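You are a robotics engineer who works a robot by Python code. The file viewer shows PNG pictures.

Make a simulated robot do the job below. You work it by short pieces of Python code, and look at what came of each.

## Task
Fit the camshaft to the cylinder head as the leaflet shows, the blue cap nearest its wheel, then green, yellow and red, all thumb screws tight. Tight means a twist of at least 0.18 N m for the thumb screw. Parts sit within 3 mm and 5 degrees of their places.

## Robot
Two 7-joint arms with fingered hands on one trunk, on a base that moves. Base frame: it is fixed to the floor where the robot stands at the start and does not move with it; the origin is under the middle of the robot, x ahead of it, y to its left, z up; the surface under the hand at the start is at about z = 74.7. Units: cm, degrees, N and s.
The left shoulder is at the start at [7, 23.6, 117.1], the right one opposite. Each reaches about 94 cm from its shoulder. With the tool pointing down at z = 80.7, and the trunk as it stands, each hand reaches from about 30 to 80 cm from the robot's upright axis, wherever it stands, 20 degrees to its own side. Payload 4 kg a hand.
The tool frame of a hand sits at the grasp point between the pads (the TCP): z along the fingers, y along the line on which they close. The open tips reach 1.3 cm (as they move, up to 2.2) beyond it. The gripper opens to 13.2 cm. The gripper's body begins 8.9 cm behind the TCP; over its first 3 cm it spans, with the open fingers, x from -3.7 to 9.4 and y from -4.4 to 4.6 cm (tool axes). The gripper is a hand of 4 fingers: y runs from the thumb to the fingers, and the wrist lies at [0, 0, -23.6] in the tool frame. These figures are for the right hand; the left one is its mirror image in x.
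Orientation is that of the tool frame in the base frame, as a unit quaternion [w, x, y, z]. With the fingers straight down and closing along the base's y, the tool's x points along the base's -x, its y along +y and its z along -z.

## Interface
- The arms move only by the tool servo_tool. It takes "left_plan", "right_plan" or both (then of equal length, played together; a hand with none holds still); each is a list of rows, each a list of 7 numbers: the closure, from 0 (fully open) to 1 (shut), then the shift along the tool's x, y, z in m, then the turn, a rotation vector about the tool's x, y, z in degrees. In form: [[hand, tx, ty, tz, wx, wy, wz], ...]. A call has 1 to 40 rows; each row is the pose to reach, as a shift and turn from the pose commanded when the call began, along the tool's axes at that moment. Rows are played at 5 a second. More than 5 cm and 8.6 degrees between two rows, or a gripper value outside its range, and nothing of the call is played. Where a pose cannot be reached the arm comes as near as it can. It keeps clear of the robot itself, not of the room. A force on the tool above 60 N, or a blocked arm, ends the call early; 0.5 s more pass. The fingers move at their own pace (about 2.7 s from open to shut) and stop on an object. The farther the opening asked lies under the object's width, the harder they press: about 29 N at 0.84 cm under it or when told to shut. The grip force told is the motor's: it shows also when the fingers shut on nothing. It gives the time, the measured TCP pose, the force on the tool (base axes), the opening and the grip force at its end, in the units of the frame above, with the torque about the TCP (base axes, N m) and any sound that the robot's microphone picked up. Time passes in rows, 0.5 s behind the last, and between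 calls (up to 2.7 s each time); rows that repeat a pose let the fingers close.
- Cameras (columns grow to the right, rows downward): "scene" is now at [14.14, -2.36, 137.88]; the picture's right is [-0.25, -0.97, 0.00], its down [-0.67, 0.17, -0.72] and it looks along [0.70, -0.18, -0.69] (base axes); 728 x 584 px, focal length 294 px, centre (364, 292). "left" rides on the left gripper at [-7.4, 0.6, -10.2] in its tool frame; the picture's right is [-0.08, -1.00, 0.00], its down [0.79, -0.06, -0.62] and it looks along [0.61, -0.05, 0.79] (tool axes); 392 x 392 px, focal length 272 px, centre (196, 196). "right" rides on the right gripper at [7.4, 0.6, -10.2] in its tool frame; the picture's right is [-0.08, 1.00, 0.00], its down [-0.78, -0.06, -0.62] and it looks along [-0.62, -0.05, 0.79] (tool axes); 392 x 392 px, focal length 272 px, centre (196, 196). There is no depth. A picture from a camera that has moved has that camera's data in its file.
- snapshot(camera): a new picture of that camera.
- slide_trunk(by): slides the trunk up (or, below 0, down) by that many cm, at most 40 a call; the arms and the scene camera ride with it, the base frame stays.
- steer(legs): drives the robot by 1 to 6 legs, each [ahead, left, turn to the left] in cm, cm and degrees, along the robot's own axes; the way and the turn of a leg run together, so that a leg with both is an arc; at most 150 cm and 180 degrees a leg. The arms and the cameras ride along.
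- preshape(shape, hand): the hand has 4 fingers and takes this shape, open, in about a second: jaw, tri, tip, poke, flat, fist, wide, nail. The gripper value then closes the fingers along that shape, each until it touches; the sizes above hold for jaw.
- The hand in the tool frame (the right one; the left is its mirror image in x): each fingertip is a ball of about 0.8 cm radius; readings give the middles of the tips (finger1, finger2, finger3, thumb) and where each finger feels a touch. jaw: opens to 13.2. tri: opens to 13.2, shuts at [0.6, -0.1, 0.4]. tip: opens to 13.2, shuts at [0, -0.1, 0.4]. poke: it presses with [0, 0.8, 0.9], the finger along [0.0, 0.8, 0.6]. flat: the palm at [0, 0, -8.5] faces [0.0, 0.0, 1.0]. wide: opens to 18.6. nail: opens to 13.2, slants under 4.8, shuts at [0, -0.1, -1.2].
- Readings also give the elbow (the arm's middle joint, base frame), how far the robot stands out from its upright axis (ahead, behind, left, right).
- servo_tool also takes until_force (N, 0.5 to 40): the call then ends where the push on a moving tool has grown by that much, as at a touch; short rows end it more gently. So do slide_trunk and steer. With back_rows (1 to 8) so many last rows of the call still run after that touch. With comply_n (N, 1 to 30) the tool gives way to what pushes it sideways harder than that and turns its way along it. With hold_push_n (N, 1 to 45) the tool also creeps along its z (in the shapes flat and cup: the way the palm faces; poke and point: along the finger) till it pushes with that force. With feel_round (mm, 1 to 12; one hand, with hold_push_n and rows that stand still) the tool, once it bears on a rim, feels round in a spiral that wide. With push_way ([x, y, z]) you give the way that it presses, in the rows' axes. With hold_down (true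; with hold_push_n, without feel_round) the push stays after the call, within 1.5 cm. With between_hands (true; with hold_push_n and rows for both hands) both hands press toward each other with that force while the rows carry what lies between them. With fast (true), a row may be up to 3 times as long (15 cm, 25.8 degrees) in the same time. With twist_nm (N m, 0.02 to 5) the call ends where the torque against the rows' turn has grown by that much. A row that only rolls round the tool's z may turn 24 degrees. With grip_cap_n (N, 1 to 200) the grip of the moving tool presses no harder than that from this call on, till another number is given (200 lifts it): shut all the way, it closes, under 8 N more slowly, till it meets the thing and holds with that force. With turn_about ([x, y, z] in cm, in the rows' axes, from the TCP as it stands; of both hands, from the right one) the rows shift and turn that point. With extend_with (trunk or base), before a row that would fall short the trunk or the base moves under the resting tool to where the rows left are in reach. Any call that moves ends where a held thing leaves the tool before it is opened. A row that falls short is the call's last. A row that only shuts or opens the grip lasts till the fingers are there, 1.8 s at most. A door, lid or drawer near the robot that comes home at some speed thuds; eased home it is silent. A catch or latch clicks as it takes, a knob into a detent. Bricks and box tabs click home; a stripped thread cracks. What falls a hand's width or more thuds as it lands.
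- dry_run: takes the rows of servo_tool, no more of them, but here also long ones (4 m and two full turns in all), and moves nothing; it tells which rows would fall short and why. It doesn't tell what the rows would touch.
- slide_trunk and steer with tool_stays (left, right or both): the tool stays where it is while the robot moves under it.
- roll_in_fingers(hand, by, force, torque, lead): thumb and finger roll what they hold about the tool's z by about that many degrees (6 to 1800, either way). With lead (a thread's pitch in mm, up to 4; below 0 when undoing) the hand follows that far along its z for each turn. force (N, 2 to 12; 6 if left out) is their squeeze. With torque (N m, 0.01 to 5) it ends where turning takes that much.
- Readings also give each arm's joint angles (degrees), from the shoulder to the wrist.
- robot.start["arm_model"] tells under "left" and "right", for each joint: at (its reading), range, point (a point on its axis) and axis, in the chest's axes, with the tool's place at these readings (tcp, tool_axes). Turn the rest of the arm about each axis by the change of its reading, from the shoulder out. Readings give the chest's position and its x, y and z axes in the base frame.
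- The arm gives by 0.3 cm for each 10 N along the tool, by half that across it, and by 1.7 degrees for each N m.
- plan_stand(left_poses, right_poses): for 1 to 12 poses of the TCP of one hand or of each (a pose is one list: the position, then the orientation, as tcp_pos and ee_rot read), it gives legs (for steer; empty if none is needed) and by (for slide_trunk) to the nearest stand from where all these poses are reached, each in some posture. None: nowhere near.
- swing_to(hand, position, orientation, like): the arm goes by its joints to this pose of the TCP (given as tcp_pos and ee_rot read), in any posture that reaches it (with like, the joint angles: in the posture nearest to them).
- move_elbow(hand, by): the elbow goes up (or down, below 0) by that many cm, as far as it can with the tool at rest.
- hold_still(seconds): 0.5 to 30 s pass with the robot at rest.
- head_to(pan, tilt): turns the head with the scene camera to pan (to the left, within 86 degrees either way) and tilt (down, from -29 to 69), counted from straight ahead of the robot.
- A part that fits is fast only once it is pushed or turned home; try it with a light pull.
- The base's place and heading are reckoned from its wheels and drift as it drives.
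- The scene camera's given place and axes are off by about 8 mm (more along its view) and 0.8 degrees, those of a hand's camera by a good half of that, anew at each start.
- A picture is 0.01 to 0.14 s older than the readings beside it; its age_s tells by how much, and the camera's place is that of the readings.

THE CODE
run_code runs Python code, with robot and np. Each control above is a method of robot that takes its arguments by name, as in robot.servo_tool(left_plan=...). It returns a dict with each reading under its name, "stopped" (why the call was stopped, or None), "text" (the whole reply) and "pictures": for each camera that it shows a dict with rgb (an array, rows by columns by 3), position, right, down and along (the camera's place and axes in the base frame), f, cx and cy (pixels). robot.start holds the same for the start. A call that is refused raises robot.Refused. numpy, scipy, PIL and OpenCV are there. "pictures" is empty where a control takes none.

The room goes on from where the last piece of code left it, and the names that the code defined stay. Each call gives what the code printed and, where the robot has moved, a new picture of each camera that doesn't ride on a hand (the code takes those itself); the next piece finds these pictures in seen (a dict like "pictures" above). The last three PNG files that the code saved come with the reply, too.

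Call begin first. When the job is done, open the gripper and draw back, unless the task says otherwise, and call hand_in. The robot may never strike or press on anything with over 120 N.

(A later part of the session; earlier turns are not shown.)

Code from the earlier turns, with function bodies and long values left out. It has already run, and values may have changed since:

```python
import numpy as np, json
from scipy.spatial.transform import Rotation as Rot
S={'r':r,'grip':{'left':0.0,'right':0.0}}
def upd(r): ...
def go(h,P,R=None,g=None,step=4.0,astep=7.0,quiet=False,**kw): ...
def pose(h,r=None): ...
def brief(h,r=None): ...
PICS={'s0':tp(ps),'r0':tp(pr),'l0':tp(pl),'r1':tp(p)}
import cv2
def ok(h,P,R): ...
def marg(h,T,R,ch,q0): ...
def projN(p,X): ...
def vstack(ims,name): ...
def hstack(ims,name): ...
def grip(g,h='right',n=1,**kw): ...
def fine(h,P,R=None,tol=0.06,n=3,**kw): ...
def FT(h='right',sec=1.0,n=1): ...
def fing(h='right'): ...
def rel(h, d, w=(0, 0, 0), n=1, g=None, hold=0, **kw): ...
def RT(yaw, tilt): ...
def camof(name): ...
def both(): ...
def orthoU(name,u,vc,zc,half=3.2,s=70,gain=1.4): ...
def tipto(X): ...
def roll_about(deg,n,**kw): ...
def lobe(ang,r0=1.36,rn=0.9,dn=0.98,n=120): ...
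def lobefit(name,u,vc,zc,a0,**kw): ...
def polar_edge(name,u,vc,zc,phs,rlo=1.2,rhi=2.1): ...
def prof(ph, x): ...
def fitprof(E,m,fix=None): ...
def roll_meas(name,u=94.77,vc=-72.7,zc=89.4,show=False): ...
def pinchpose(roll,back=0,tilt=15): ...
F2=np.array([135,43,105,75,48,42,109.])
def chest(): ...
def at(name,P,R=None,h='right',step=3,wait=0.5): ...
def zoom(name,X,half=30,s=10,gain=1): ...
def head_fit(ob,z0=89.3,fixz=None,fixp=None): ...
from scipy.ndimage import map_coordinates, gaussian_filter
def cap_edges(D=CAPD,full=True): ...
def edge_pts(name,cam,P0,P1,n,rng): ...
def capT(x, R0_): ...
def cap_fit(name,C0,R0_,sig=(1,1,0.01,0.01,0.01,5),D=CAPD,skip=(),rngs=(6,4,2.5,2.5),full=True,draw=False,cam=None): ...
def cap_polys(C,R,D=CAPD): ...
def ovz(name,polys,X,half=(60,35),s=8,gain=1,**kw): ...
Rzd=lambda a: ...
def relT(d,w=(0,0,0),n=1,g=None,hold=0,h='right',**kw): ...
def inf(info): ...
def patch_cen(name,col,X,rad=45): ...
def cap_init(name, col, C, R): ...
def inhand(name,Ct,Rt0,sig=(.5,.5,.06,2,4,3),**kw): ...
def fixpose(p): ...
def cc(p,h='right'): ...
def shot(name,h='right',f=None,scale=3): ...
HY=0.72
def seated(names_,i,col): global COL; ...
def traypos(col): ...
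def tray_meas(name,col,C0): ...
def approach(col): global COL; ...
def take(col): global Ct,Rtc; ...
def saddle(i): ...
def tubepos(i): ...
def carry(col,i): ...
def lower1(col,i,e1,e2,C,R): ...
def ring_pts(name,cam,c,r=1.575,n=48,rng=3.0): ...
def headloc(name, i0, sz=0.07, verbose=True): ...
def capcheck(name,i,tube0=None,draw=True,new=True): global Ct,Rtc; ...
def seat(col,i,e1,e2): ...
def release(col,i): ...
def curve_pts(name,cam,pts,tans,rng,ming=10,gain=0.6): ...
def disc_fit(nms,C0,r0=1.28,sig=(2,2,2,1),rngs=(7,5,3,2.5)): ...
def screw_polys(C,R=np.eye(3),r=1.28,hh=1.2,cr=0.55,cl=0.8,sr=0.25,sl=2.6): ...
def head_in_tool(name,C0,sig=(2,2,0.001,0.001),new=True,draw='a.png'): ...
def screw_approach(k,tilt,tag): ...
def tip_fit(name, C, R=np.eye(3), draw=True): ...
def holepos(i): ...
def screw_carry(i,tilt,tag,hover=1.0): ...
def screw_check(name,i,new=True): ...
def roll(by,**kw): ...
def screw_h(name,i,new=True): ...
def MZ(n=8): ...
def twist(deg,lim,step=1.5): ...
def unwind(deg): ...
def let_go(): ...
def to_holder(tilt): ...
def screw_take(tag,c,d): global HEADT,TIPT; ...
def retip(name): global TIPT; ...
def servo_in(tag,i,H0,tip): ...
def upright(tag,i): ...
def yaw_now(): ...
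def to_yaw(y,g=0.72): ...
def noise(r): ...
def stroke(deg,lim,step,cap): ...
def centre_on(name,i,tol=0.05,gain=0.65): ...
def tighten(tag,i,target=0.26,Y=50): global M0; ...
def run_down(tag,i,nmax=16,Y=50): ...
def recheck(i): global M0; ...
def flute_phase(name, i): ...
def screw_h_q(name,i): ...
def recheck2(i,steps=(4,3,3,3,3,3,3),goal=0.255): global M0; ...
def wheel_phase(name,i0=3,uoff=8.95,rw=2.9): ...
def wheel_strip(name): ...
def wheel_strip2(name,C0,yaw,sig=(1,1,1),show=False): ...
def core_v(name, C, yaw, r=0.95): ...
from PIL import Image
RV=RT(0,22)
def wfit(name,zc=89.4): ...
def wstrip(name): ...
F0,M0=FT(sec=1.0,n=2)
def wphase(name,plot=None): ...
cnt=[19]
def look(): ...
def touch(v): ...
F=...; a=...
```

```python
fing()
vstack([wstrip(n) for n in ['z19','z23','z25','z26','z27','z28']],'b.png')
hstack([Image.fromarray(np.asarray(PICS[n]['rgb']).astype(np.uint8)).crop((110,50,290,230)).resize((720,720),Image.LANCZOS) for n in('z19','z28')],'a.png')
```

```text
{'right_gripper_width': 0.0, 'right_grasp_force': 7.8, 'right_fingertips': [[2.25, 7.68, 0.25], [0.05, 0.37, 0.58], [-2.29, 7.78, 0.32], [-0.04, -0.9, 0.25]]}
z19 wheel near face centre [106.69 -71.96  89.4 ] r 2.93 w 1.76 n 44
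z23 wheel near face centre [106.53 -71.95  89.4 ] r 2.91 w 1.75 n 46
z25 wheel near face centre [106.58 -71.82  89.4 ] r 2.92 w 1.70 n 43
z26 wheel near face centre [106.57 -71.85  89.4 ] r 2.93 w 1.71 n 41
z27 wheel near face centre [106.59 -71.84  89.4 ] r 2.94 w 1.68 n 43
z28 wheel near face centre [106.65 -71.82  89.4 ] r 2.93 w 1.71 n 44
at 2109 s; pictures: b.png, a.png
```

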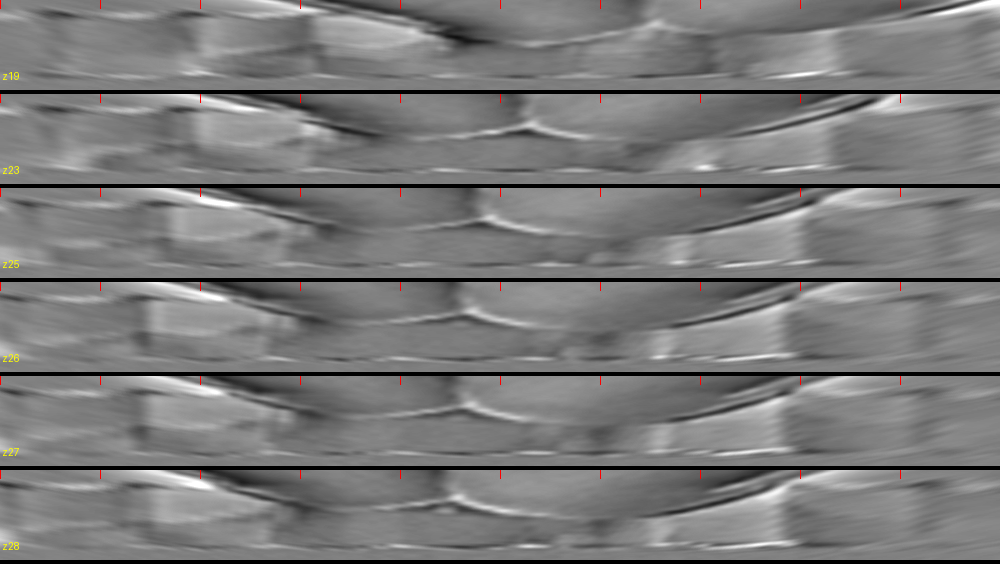

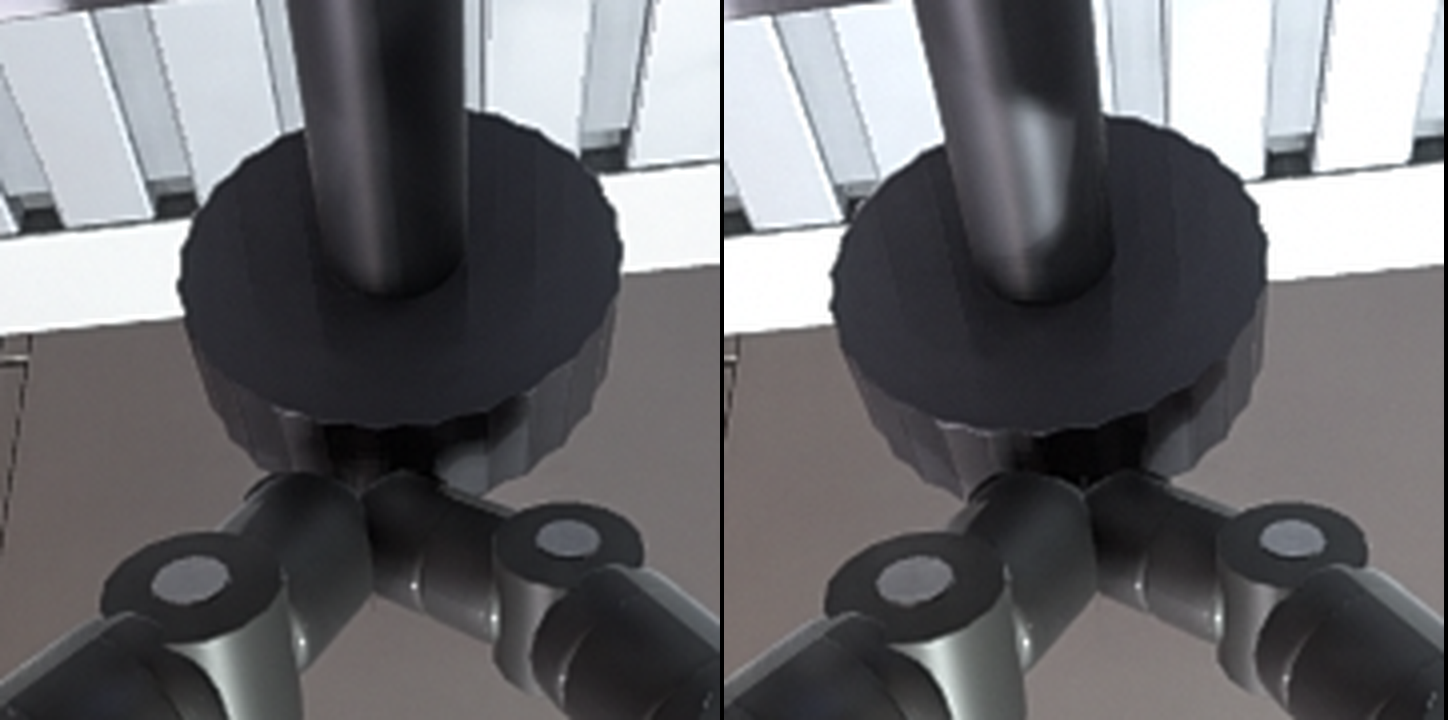

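```python
rel('right',(0,0,0.6),n=6,hold=1)
rel('right',(0,0,4.5),n=4,hold=1)
upd(robot.hold_still(seconds=1.0)); look()
grip(0.555,n=3,grip_cap_n=6); fing(); T1=np.array(S['r']['right_fingertips'])
grip(0.40,n=3); fing(); T2=np.array(S['r']['right_fingertips'])
for tilt in [17,18,19,20,22]:
    R=RT(0,tilt); mid=(T1[1]+T1[3])/2; P=np.array([107.52,-71.93,89.55])-R@mid
    print(tilt,P.round(2),marg('right',P,R,chest(),F2),'body corner',(P+R@np.array([9.4,0,-8.9])).round(1),(P+R@np.array([9.4,0,-11.9])).round(1))
```

```text
right t 2110.4 pos [107.41 -71.38  94.28] z [0.379, -0.002, -0.925] yaw -0.3 F [-0.6 -0.5 -0.1] M [ 0.03 -0.02  0.01] w 0.0 gf 8.4 J [138.8, 68.1, 109.9, 39.0, 37.6, 38.1, 105.0] stop None
right t 2111.8 pos [107.53 -71.38  98.61] z [0.381, -0.003, -0.924] yaw -0.3 F [-0.4 -0.5  0.6] M [ 0.01 -0.01 -0.01] w 0.0 gf 8.3 J [145.7, 65.6, 104.4, 38.3, 39.2, 42.2, 106.1] stop None
z29 phase 7.6 [7.3 7.9] centre [106.69 -71.91  89.4 ]
{'right_gripper_width': 5.89, 'right_grasp_force': 0.2, 'right_fingertips': [[2.34, 10.15, -1.18], [0.02, 3.83, 0.62], [-2.31, 10.33, -1.26], [-0.12, -3.92, 0.35]]}
{'right_gripper_width': 7.87, 'right_grasp_force': 0.0, 'right_fingertips': [[2.34, 10.15, -1.18], [0.02, 4.81, 0.58], [-2.31, 10.33, -1.26], [-0.07, -4.88, 0.38]]}
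17 [107.33 -71.89  90.  ] (12, array([128.87,  76.09, 134.94,  28.65,  20.  ,  51.88,  89.31])) body corner [ 95.7 -71.9  95.8] [ 94.9 -71.9  98.6]
18 [107.32 -71.89  90.  ] (16, array([129.67,  75.36, 130.47,  30.07,  24.92,  48.89,  93.75])) body corner [ 95.6 -71.9  95.6] [ 94.7 -71.9  98.4]
19 [107.31 -71.89  89.99] (20, array([129.68,  74.61, 126.81,  31.31,  29.17,  45.78,  97.64])) body corner [ 95.5 -71.9  95.3] [ 94.6 -71.9  98.2]
20 [107.31 -71.89  89.99] (23, array([129.36,  73.78, 123.69,  32.62,  32.62,  42.56, 100.82])) body corner [ 95.4 -71.9  95.1] [ 94.4 -71.9  98. ]
22 [107.29 -71.89  89.98] (28, array([128.54,  71.87, 118.69,  35.81,  37.19,  36.11, 105.  ])) body corner [ 95.2 -71.9  94.7] [ 94.1 -71.9  97.5]
at 2116 s; pictures: scene
```

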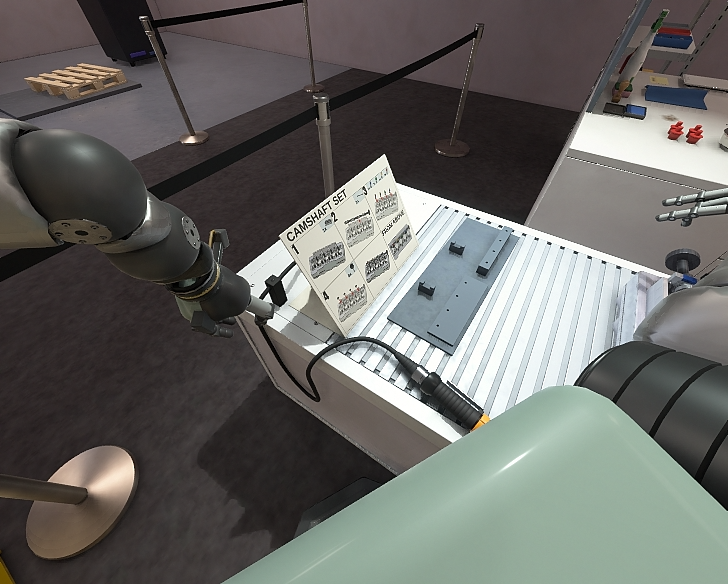

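```python
RW=RT(0,18.5); PW=np.array([107.32,-71.89,90.0])
Rr=Rot.from_euler('x',-10,degrees=True).as_matrix()@RW
print('margin at -10',marg('right',PW+[0,0.1,0],Rr,chest(),F2))
P=PW+[0,0,6]
if ok('right',P,RW): go('right',P,RW,step=1.5,until_force=4)
fine('right',P,RW,tol=0.12,n=2)
F0,M0=FT(sec=1.0,n=2); print('bias',F0.round(2),M0.round(3)); look()
if ok('right',PW,RW):
    r=go('right',PW,RW,step=0.5,until_force=3.5)
    F,M=FT(sec=1.0); print('F',(F-F0).round(2),'M',(M-M0).round(3)); brief('right'); fing(); look()
nm='z%d'%(cnt[0]-1)
Image.fromarray(np.asarray(PICS[nm]['rgb']).astype(np.uint8)).resize((1176,1176),Image.LANCZOS).save('a.png')
```

```text
margin at -10 (25, array([117.25,  66.46, 121.04,  36.07,  34.32,  38.07, 107.69]))
right t 2117.2 pos [107.29 -71.77  96.05] z [0.317, 0.002, -0.949] yaw -0.2 F [ 0.6  0.6 -0.7] M [-0.02  0.01  0.  ] w 7.87 gf 0.1 J [142.4, 72.1, 113.2, 29.3, 35.8, 51.0, 103.4] stop None
right t 2118.5 pos [107.25 -71.82  96.01] z [0.32, -0.003, -0.948] yaw 0.3 F [-0.3 -0.2  0.7] M [ 0.02 -0.    0.03] w 7.87 gf 0.0 J [142.3, 71.4, 112.1, 30.5, 36.5, 49.8, 103.5] stop None
bias [ 0.04  0.15 -0.03] [0.01 0.02 0.01]
z30 phase 7.9 [7.7 8. ] centre [106.65 -71.94  89.4 ]
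right t 2123.6 pos [107.27 -71.94  89.97] z [0.316, -0.006, -0.949] yaw -0.2 F [-0.   0.3 -0.4] M [-0.    0.02  0.02] w 7.87 gf 0.0 J [129.2, 75.2, 127.8, 29.8, 29.0, 47.3, 97.7] stop None
F [-0.25 -0.06  0.05] M [-0.01 -0.04 -0.02]
right t 2124.6 pos [107.26 -71.9   89.95] z [0.316, -0.006, -0.949] yaw -0.2 F [ 0.3  1.4 -1. ] M [-0.   -0.02 -0.01] w 7.87 gf 0.0 J [129.2, 75.1, 127.7, 30.0, 29.0, 47.2, 97.7] stop None
{'right_gripper_width': 7.87, 'right_grasp_force': 0.0, 'right_fingertips': [[2.34, 10.15, -1.18], [0.02, 4.81, 0.58], [-2.31, 10.33, -1.26], [-0.07, -4.88, 0.38]]}
z31 phase 8.0 [7.8 8.3] centre [106.63 -71.99  89.4 ]
at 2125 s; pictures: scene, a.png
```

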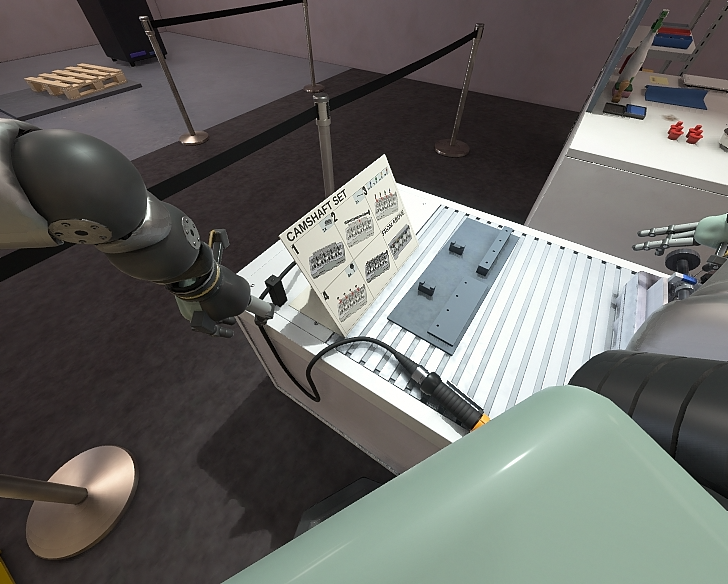

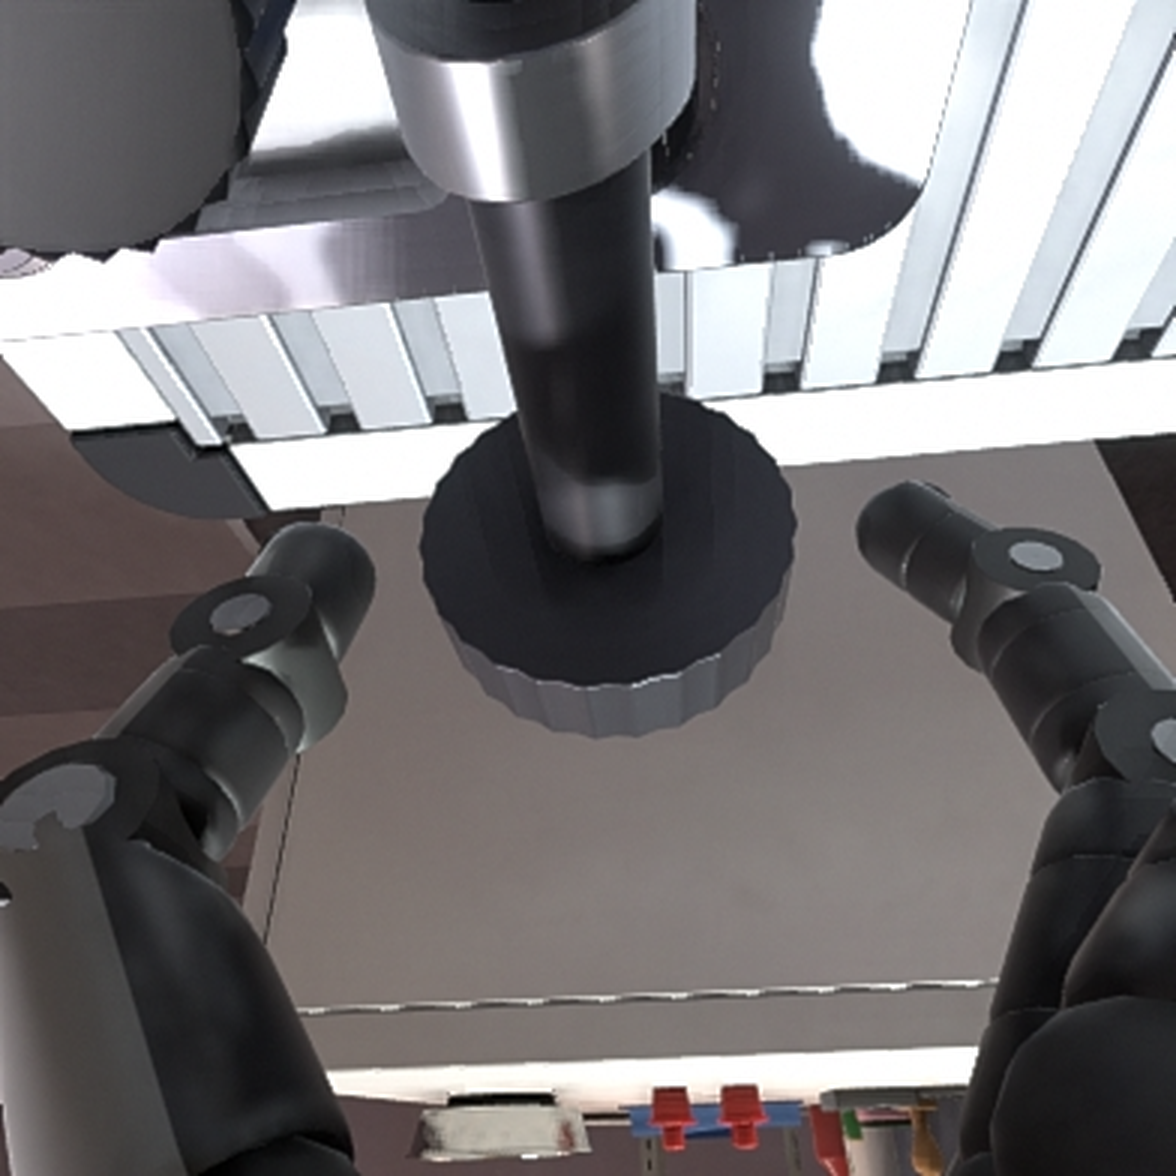

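```python
rel('right',(0,-0.05,0),n=1,hold=1)
grip(0.53,n=2,grip_cap_n=6); fing()
grip(0.64,n=6,grip_cap_n=6); fing()
F,M=FT(sec=1.0); print('F',(F-F0).round(2),'M',(M-M0).round(3)); brief('right'); fing(); look()
nm='z%d'%(cnt[0]-1)
Image.fromarray(np.asarray(PICS[nm]['rgb']).astype(np.uint8)).crop((80,90,320,290)).resize((1200,1000),Image.LANCZOS).save('a.png')
```

```text
right t 2125.3 pos [107.22 -71.96  89.96] z [0.316, -0.006, -0.949] yaw -0.2 F [-0.8 -1.2  0.2] M [-0.04 -0.01 -0.03] w 7.87 gf 0.0 J [129.4, 75.2, 127.5, 30.0, 29.1, 47.2, 97.7] stop None
{'right_gripper_width': 6.27, 'right_grasp_force': 0.1, 'right_fingertips': [[2.32, 10.08, -1.06], [0.0, 3.94, 0.62], [-2.31, 10.33, -1.26], [-0.02, -4.15, 0.44]]}
{'right_gripper_width': 5.49, 'right_grasp_force': 6.1, 'right_fingertips': [[2.3, 7.76, 0.43], [0.03, 3.48, 0.52], [-2.26, 8.1, 0.28], [-0.01, -3.71, 0.33]], 'right_touch': [None, [-0.04, 3.0, 0.41], None, [0.01, -3.05, 0.37]]}
F [-0.01  0.51 -0.04] M [ 0.02 -0.01  0.01]
right t 2130.1 pos [107.22 -71.95  89.95] z [0.316, -0.003, -0.949] yaw -0.1 F [0.4 0.7 0. ] M [0.02 0.01 0.02] w 5.49 gf 5.8 J [129.4, 75.2, 127.5, 29.9, 29.1, 47.2, 97.7] stop None
{'right_gripper_width': 5.49, 'right_grasp_force': 5.8, 'right_fingertips': [[2.3, 7.76, 0.43], [0.03, 3.48, 0.52], [-2.26, 8.1, 0.28], [-0.01, -3.71, 0.33]], 'right_touch': [None, [0.01, 2.99, 0.53], None, [0.05, -3.07, 0.29]]}
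z32 phase 7.9 [7.6 8.1] centre [106.66 -71.98  89.4 ]
at 2130 s; pictures: scene, a.png
```

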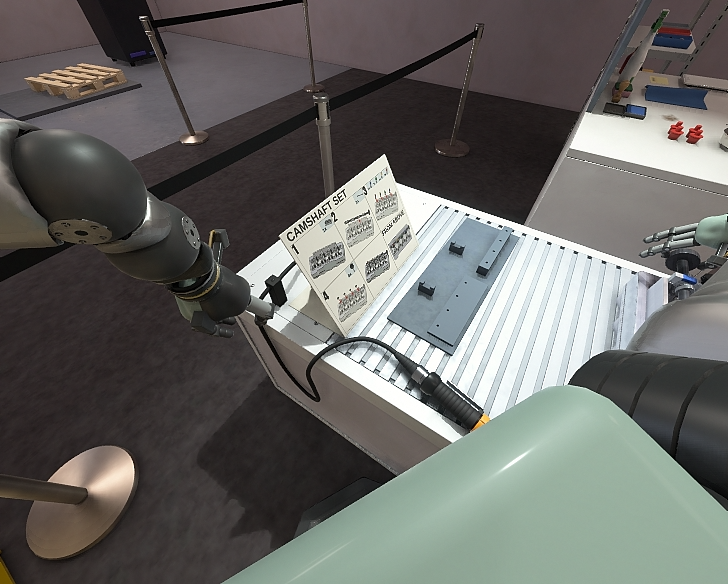

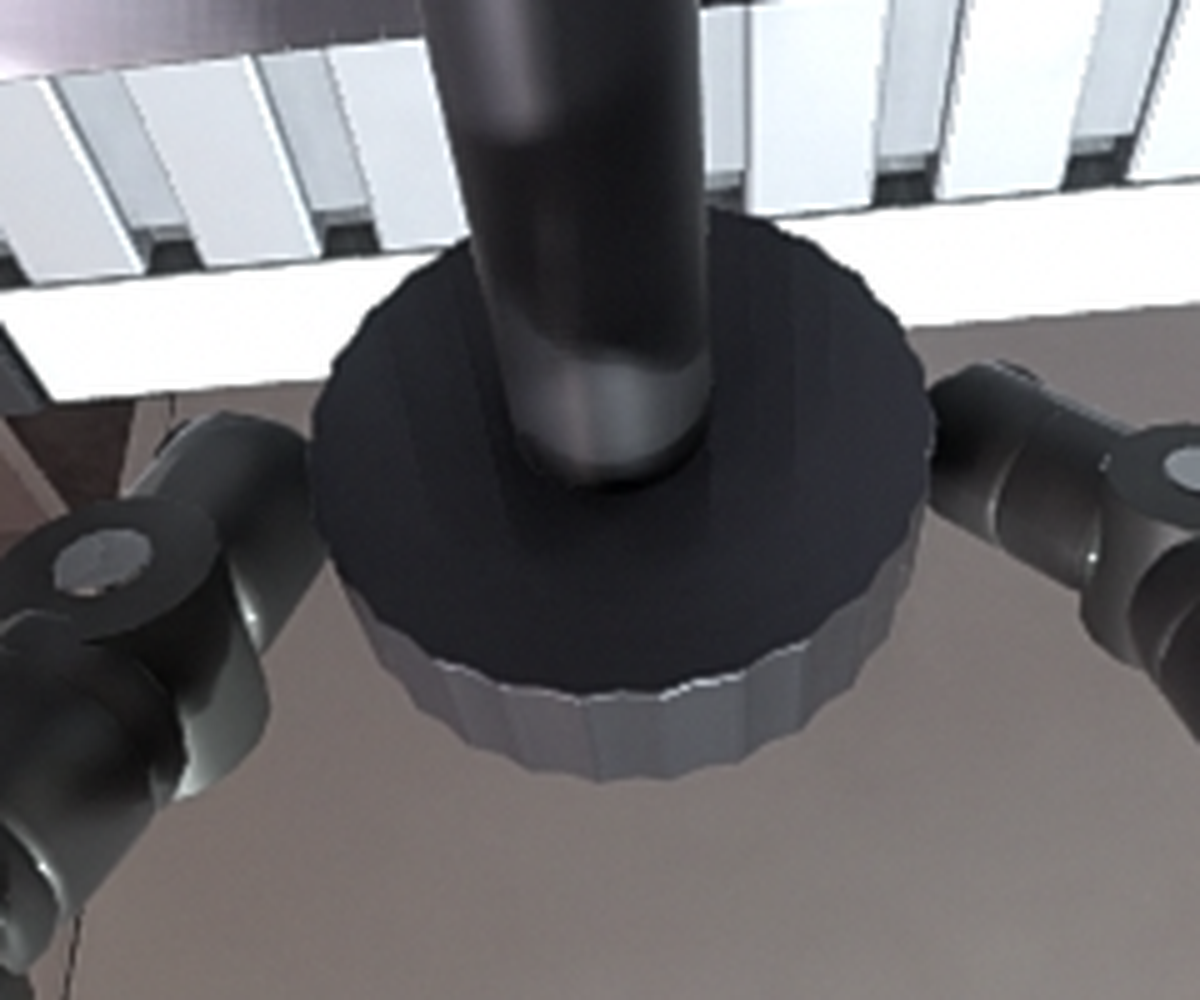

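```python
for i in range(2):
    r=roll_about(-3.0,4,twist_nm=0.15)
    F,M=FT(sec=0.8,n=2); print('F',(F-F0).round(2),'M',(M-M0).round(3)); a=look()
    if r.get('stopped') or np.abs(F-F0).max()>5: break
fing()
vstack([wstrip('z%d'%k) for k in range(31,cnt[0])],'b.png')
```

```text
right t 2131.5 pos [107.2  -71.94  90.  ] z [0.318, -0.047, -0.947] yaw -0.2 F [ 1.6  2.2 -0.1] M [ 0.03 -0.01  0.02] w 5.49 gf 6.0 J [128.6, 72.3, 124.3, 33.6, 29.3, 44.0, 98.9] stop None
F [1.88 1.91 0.09] M [ 0.04 -0.02  0.  ]
z33 phase 5.4 [5.  5.9] centre [106.67 -71.97  89.4 ]
right t 2134.0 pos [107.19 -71.91  90.01] z [0.317, -0.089, -0.944] yaw -0.1 F [ 2.2  2.7 -0.1] M [ 0.08 -0.    0.01] w 5.48 gf 6.1 J [126.8, 70.0, 123.1, 36.0, 28.6, 42.2, 99.2] stop None
F [1.83 2.27 0.58] M [ 0.07 -0.04  0.01]
z34 phase 3.0 [2.4 3.5] centre [106.63 -71.86  89.4 ]
{'right_gripper_width': 5.48, 'right_grasp_force': 6.3, 'right_fingertips': [[2.3, 7.76, 0.43], [0.01, 3.61, 0.69], [-2.26, 8.1, 0.28], [0.04, -3.71, 0.34]], 'right_touch': [None, [-0.01, 2.98, 0.59], None, [0.04, -2.87, 0.36]]}
z31 wheel near face centre [106.63 -71.99  89.4 ] r 2.93 w 1.72 n 51
z32 wheel near face centre [106.66 -71.98  89.4 ] r 2.93 w 1.71 n 51
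z33 wheel near face centre [106.67 -71.97  89.4 ] r 2.94 w 1.68 n 51
z34 wheel near face centre [106.63 -71.86  89.4 ] r 2.93 w 1.67 n 50
at 2136 s; pictures: scene, b.png
```

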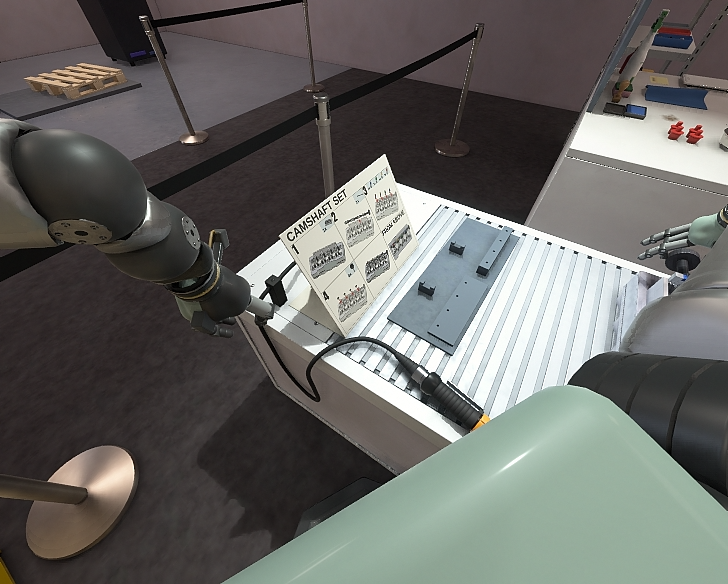

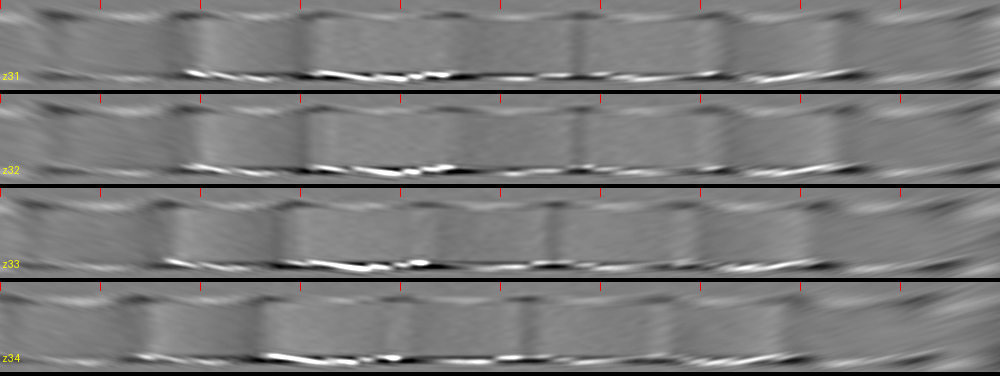

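```python
r=roll_about(-3.5,5,twist_nm=0.15)
F,M=FT(sec=0.8,n=2); print('F',(F-F0).round(2),'M',(M-M0).round(3)); a=look()
grip(0.45,n=4); fing()
upd(robot.hold_still(seconds=2.0)); a=look()
upd(robot.hold_still(seconds=5.0)); a=look(); brief('right')
vstack([wstrip('z%d'%k) for k in [31]+list(range(34,cnt[0]))],'b.png')
```

```text
right t 2137.0 pos [107.3 -71.8  90. ] z [0.319, -0.154, -0.935] yaw -0.2 F [ 1.2  2.9 -0.1] M [0.08 0.01 0.03] w 5.48 gf 6.1 J [124.0, 66.4, 121.9, 39.8, 26.9, 39.2, 99.6] stop None
F [ 0.87  2.   -0.01] M [ 0.03 -0.04  0.03]
z35 phase -0.5 [11.7  0.2] centre [106.71 -71.94  89.4 ]
{'right_gripper_width': 7.33, 'right_grasp_force': 0.1, 'right_fingertips': [[2.35, 10.26, -1.27], [0.0, 4.38, 0.61], [-2.28, 10.13, -1.02], [-0.02, -4.59, 0.4]]}
z36 phase -0.2 [11.9  0.5] centre [106.66 -71.86  89.4 ]
z37 phase -0.2 [11.8  0.7] centre [106.66 -71.86  89.4 ]
right t 2147.5 pos [107.16 -71.83  90.04] z [0.318, -0.159, -0.935] yaw -0.4 F [0.4 0.4 0. ] M [ 0.02 -0.03 -0.01] w 7.33 gf 0.1 J [123.9, 66.3, 121.8, 39.9, 26.9, 39.2, 99.6] stop None
z31 wheel near face centre [106.63 -71.99  89.4 ] r 2.93 w 1.72 n 51
z34 wheel near face centre [106.63 -71.86  89.4 ] r 2.93 w 1.67 n 50
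z35 wheel near face centre [106.71 -71.94  89.4 ] r 2.94 w 1.65 n 50
z36 wheel near face centre [106.66 -71.86  89.4 ] r 2.94 w 1.65 n 50
z37 wheel near face centre [106.66 -71.86  89.4 ] r 2.94 w 1.64 n 50
at 2148 s; pictures: scene, b.png
```

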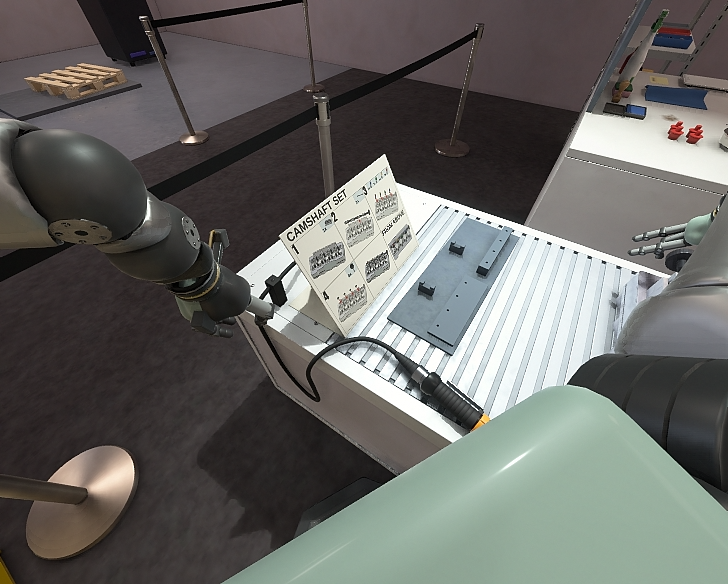

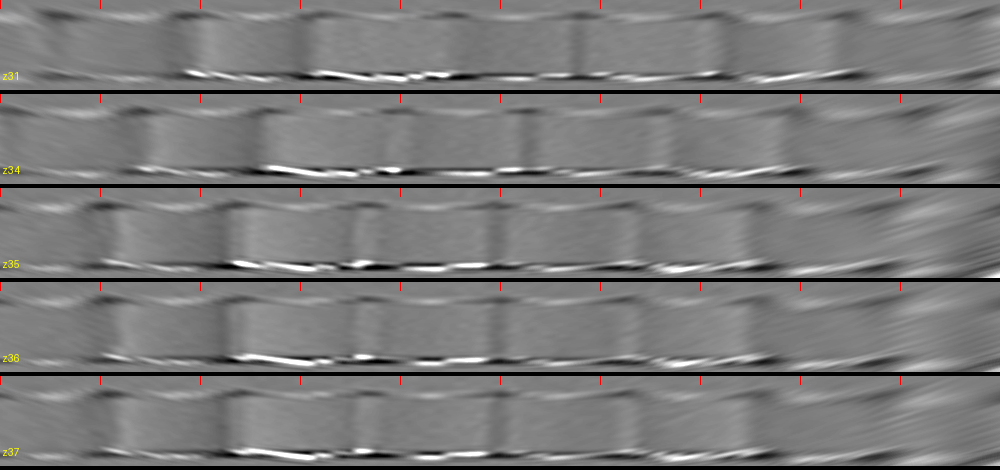

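```python
grip(0.25,n=3)
rel('right',(0,0,9),n=9,until_force=5)
P=np.array([105,-72.3,103.]); R=RT(0,20)
if ok('right',P,R): go('right',P,R,step=2,until_force=6)
grip(0.0,n=3)
upd(robot.preshape(shape='jaw',hand='right')); S['grip']['right']=0.0
upd(robot.hold_still(seconds=1.0)); look()
at('zA',np.array([100,-73.7,101.]),RT(0,10))
at('zB',np.array([94,-73.7,98.8]),RT(0,0))
at('zC',np.array([81.9,-73.4,100.]),RT(0,0))
at('zD',np.array([69.9,-73.6,101.]),RT(0,0))
print('zB wheel',wphase('zB'))
im=lambda n:Image.fromarray(np.asarray(PICS[n]['rgb']).astype(np.uint8)).resize((784,784),Image.LANCZOS)
hstack([im('zA'),im('zB')],'a.png'); hstack([im('zC'),im('zD')],'b.png')
```

```text
right t 2153.7 pos [107.31 -71.81  99.09] z [0.319, -0.156, -0.935] yaw -0.2 F [ 0.9 -0.3  0. ] M [ 0.01 -0.03 -0.02] w 9.9 gf 0.0 J [139.0, 61.5, 108.8, 40.6, 29.9, 46.3, 100.2] stop None
right t 2155.9 pos [104.96 -72.37 102.85] z [0.343, -0.004, -0.939] yaw 0.1 F [ 0.8  0.5 -0.1] M [ 0.    0.01 -0.01] w 9.9 gf 0.0 J [155.8, 59.7, 97.1, 45.0, 38.6, 46.6, 102.2] stop None
z38 phase -0.2 [12.1  0.3] centre [106.66 -71.85  89.4 ]
zA [100.   -73.78 101.02] [159.2, 60.5, 94.5, 46.3, 40.6, 56.0, 101.6]
zB [ 94.15 -73.61  98.73] [157.2, 57.4, 93.0, 55.4, 42.9, 59.0, 101.2]
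zC [ 81.93 -73.44 100.17] [149.7, 40.7, 80.9, 89.5, 51.6, 41.3, 92.0]
zD [ 69.8  -73.45 100.86] [144.9, 32.3, 70.5, 114.0, 55.1, 32.7, 75.3]
zB wheel (np.float64(0.4828510779109671), array([12.1,  1.7]), array([0.02, 0.02]))
at 2167 s; pictures: scene, a.png, b.png
```

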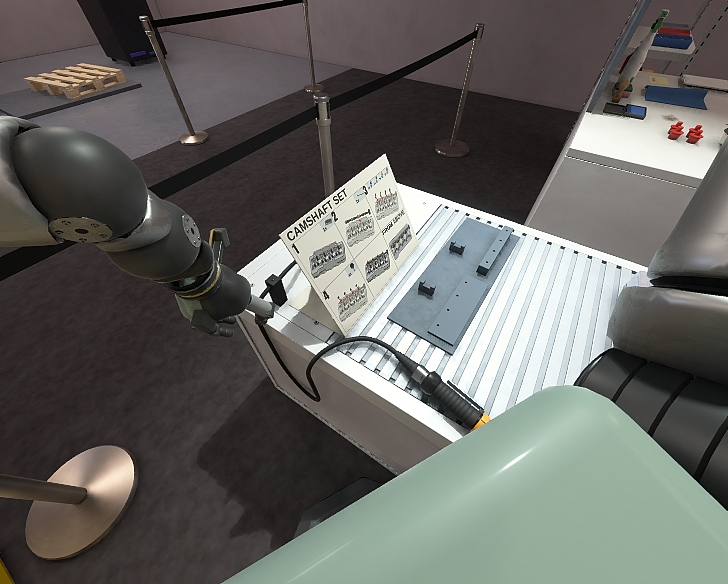

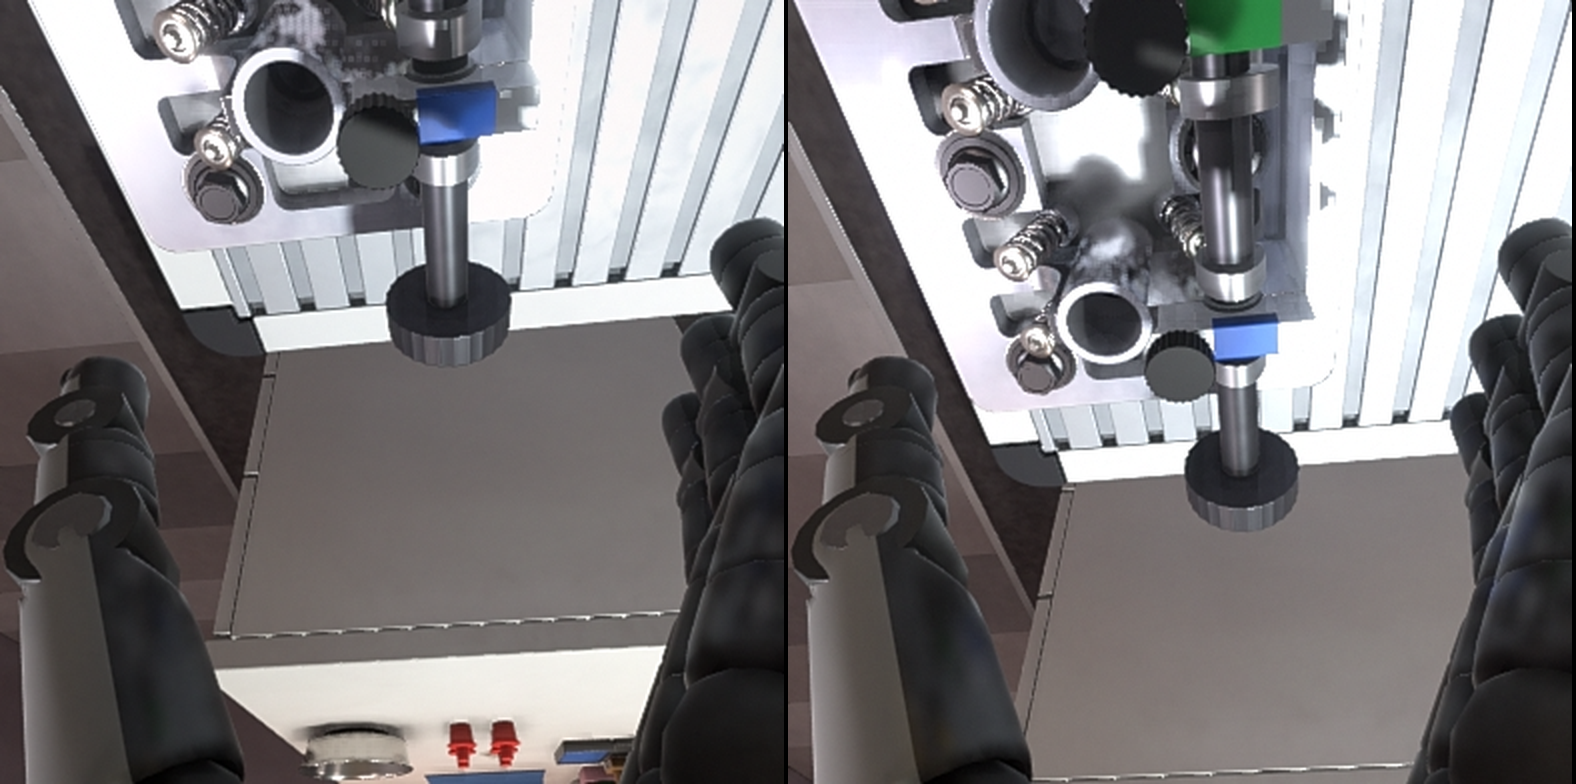

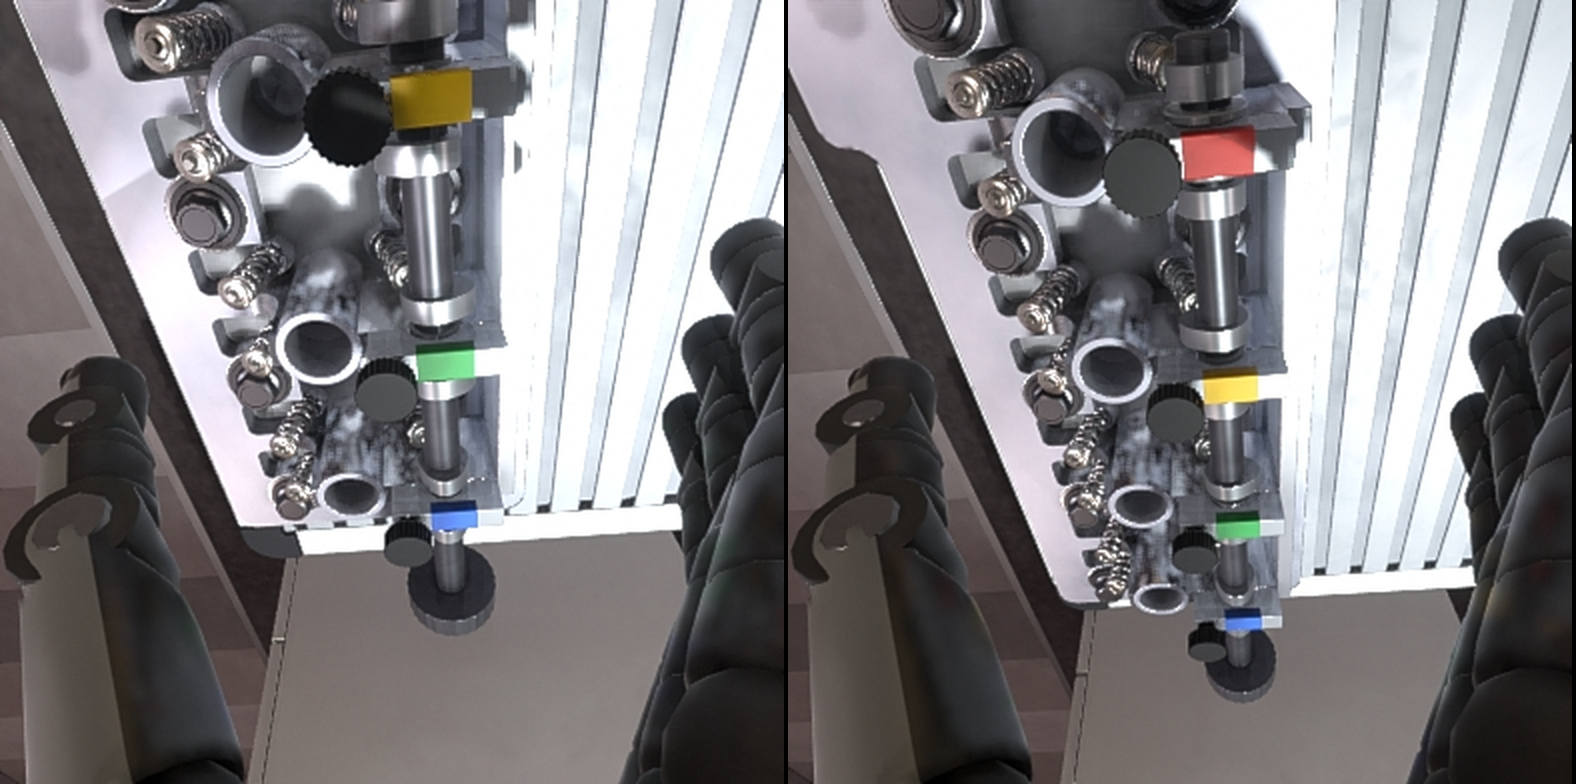

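```python
def top_ortho(name,C,half=1.8,s=100):
    cam=camof(name); g=np.linspace(-half,half,int(2*half*s))
    X=C+g[::-1][:,None,None]*np.array([1.,0,0])+g[::-1][None,:,None]*np.array([0,1.,0])
    aa,bb=projN(cam,X); im=cv2.remap(np.asarray(PICS[name]['rgb']).astype(np.uint8),(aa-.5).astype(np.float32),(bb-.5).astype(np.float32),cv2.INTER_CUBIC)
    im=(255*(im/255.)**0.6).astype(np.uint8); return Image.fromarray(im)
rowsA=[];rowsB=[]
for (a,b,i) in [('z1','zD',0),('z2','zC',1),('z2','zC',2),('z3','zB',3)]:
    xa,_=screw_h(a,i,new=False); xb,_=screw_h(b,i,new=False)
    rowsA.append(top_ortho(a,xa)); rowsB.append(top_ortho(b,xb))
out=Image.new('RGB',(4*364,2*364))
for k in range(4): out.paste(rowsA[k],(k*364,0)); out.paste(rowsB[k],(k*364,364))
out.save('a.png')
```

```text
z1 head top over cap 1.699 v off -0.01 46 0.44 mid-head in tool [ 2.93 -1.15  8.18]
zD head top over cap 1.730 v off 0.01 48 0.65 mid-head in tool [ 2.63 -1.32  8.05]
z2 head top over cap 1.595 v off -0.00 48 0.24 mid-head in tool [ 4.53 -1.21  7.34]
zC head top over cap 1.572 v off 0.01 47 0.25 mid-head in tool [ 4.43 -1.26  7.58]
z2 head top over cap 1.927 v off 0.05 46 0.42 mid-head in tool [-5.69 -1.06  6.95]
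zC head top over cap 1.861 v off 0.00 45 0.34 mid-head in tool [-5.79 -1.12  7.24]
z3 head top over cap 1.859 v off 0.01 47 0.36 mid-head in tool [-3.83 -0.61  5.94]
zB head top over cap 1.854 v off 0.01 46 0.31 mid-head in tool [-3.71 -0.71  5.93]
at 2167 s; pictures: a.png
```

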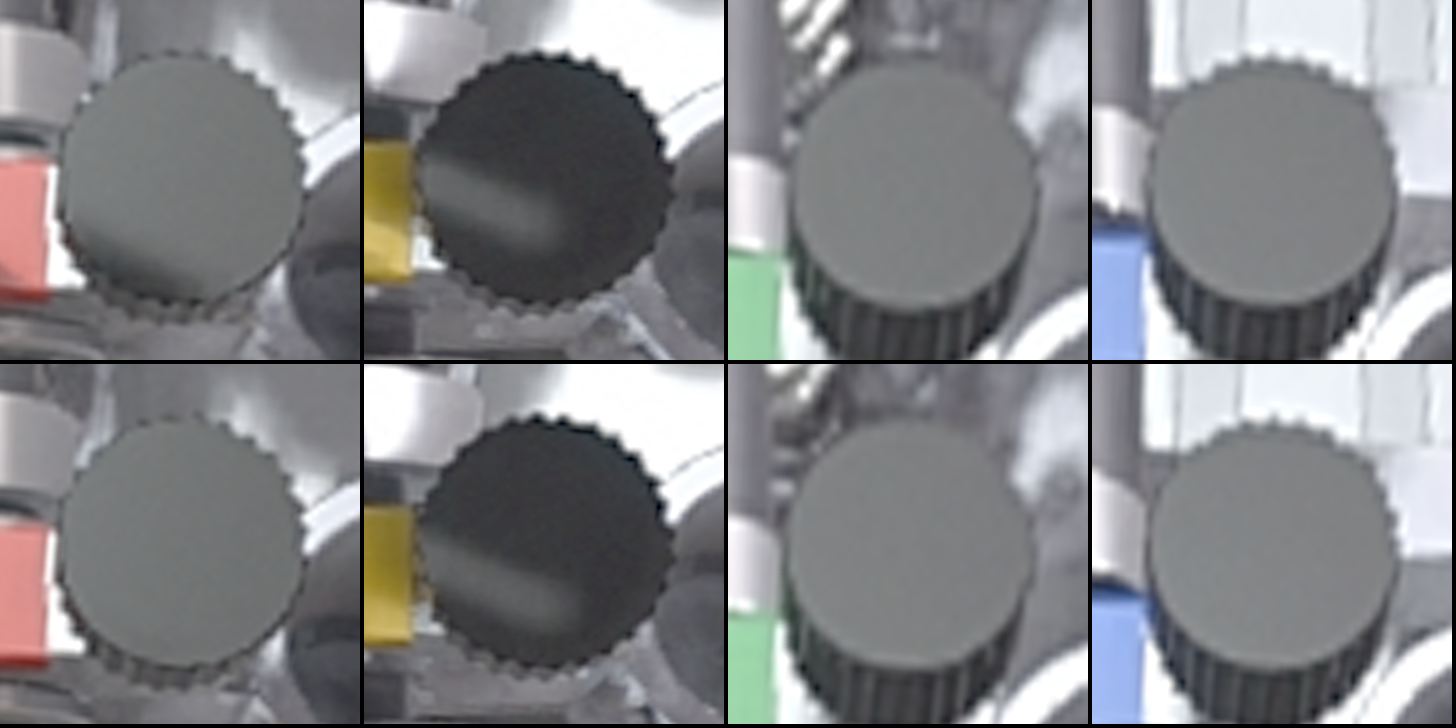

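```python
P=np.array([66,-70,111.]); R=RT(0,10)
if ok('right',P,R): go('right',P,R,step=2.5,until_force=8)
upd(robot.hold_still(seconds=0.5)); shot('zE','right')
Pl,Rl=pose('left'); print('left',Pl,'open tips',[(Pl+Rl@np.array(t)).round(1) for t in ([0,8.2,1.3],[0,-8.5,1.3])])
rel('left',(-2,0,4),n=3,until_force=6)
grip(0.0,'left',n=3); brief('left')
upd(robot.head_to(pan=-60,tilt=45)) if False else None
upd(robot.hold_still(seconds=10)); shot('zF','right'); brief('right'); fing('left'); fing('right')
print('sound:',[l for l in S['r']['text'].split('\n') if 'sound' in l.lower()])
im=lambda n:Image.fromarray(np.asarray(PICS[n]['rgb']).astype(np.uint8)).resize((1176,1176),Image.LANCZOS)
im('zF').save('a.png')
```

```text
right t 2172.1 pos [ 65.94 -69.99 111.03] z [0.174, -0.003, -0.985] yaw 0.2 F [-0.  -0.1 -0.5] M [0.   0.   0.01] w 13.16 gf 0.1 J [147.1, 15.8, 56.6, 125.4, 61.4, 36.7, 70.8] stop None
left [31.79 -3.44 98.57] open tips [array([27.5,  3.6, 97.3]), array([ 36.8, -10.3,  97.3])]
left t 2175.0 pos [ 29.76  -3.32 102.58] z [0.222, 0.147, -0.964] yaw 33.9 F [ 0.2 -0.1  0. ] M [-0.02 -0.03 -0.02] w 3.37 gf 0.1 J [126.8, 24.0, -105.3, 123.4, -66.7, 13.1, -105.7] stop None
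left t 2177.3 pos [ 29.76  -3.32 102.56] z [0.222, 0.147, -0.964] yaw 33.9 F [-0.3  0.5  0.2] M [ 0.    0.02 -0.01] w 13.14 gf 0.0 J [126.7, 24.0, -105.3, 123.4, -66.7, 13.1, -105.7] stop None
right t 2187.3 pos [ 65.95 -69.99 111.03] z [0.174, -0.003, -0.985] yaw 0.2 F [ 0.1  0.4 -0.4] M [-0.01 -0.05  0.05] w 13.16 gf 0.0 J [147.1, 15.8, 56.6, 125.4, 61.4, 36.7, 70.8] stop None
{'left_gripper_width': 13.14, 'left_grasp_force': 0.0, 'left_fingertips': [[-2.35, 7.33, 0.45], [0.02, 7.37, 0.53], [2.27, 7.44, 0.59], [0.03, -7.56, 0.32]]}
{'right_gripper_width': 13.16, 'right_grasp_force': 0.0, 'right_fingertips': [[2.34, 7.53, 0.45], [-0.03, 7.39, 0.46], [-2.26, 7.46, 0.49], [0.05, -7.59, 0.35]]}
sound: []
at 2187 s; pictures: scene, a.png
```

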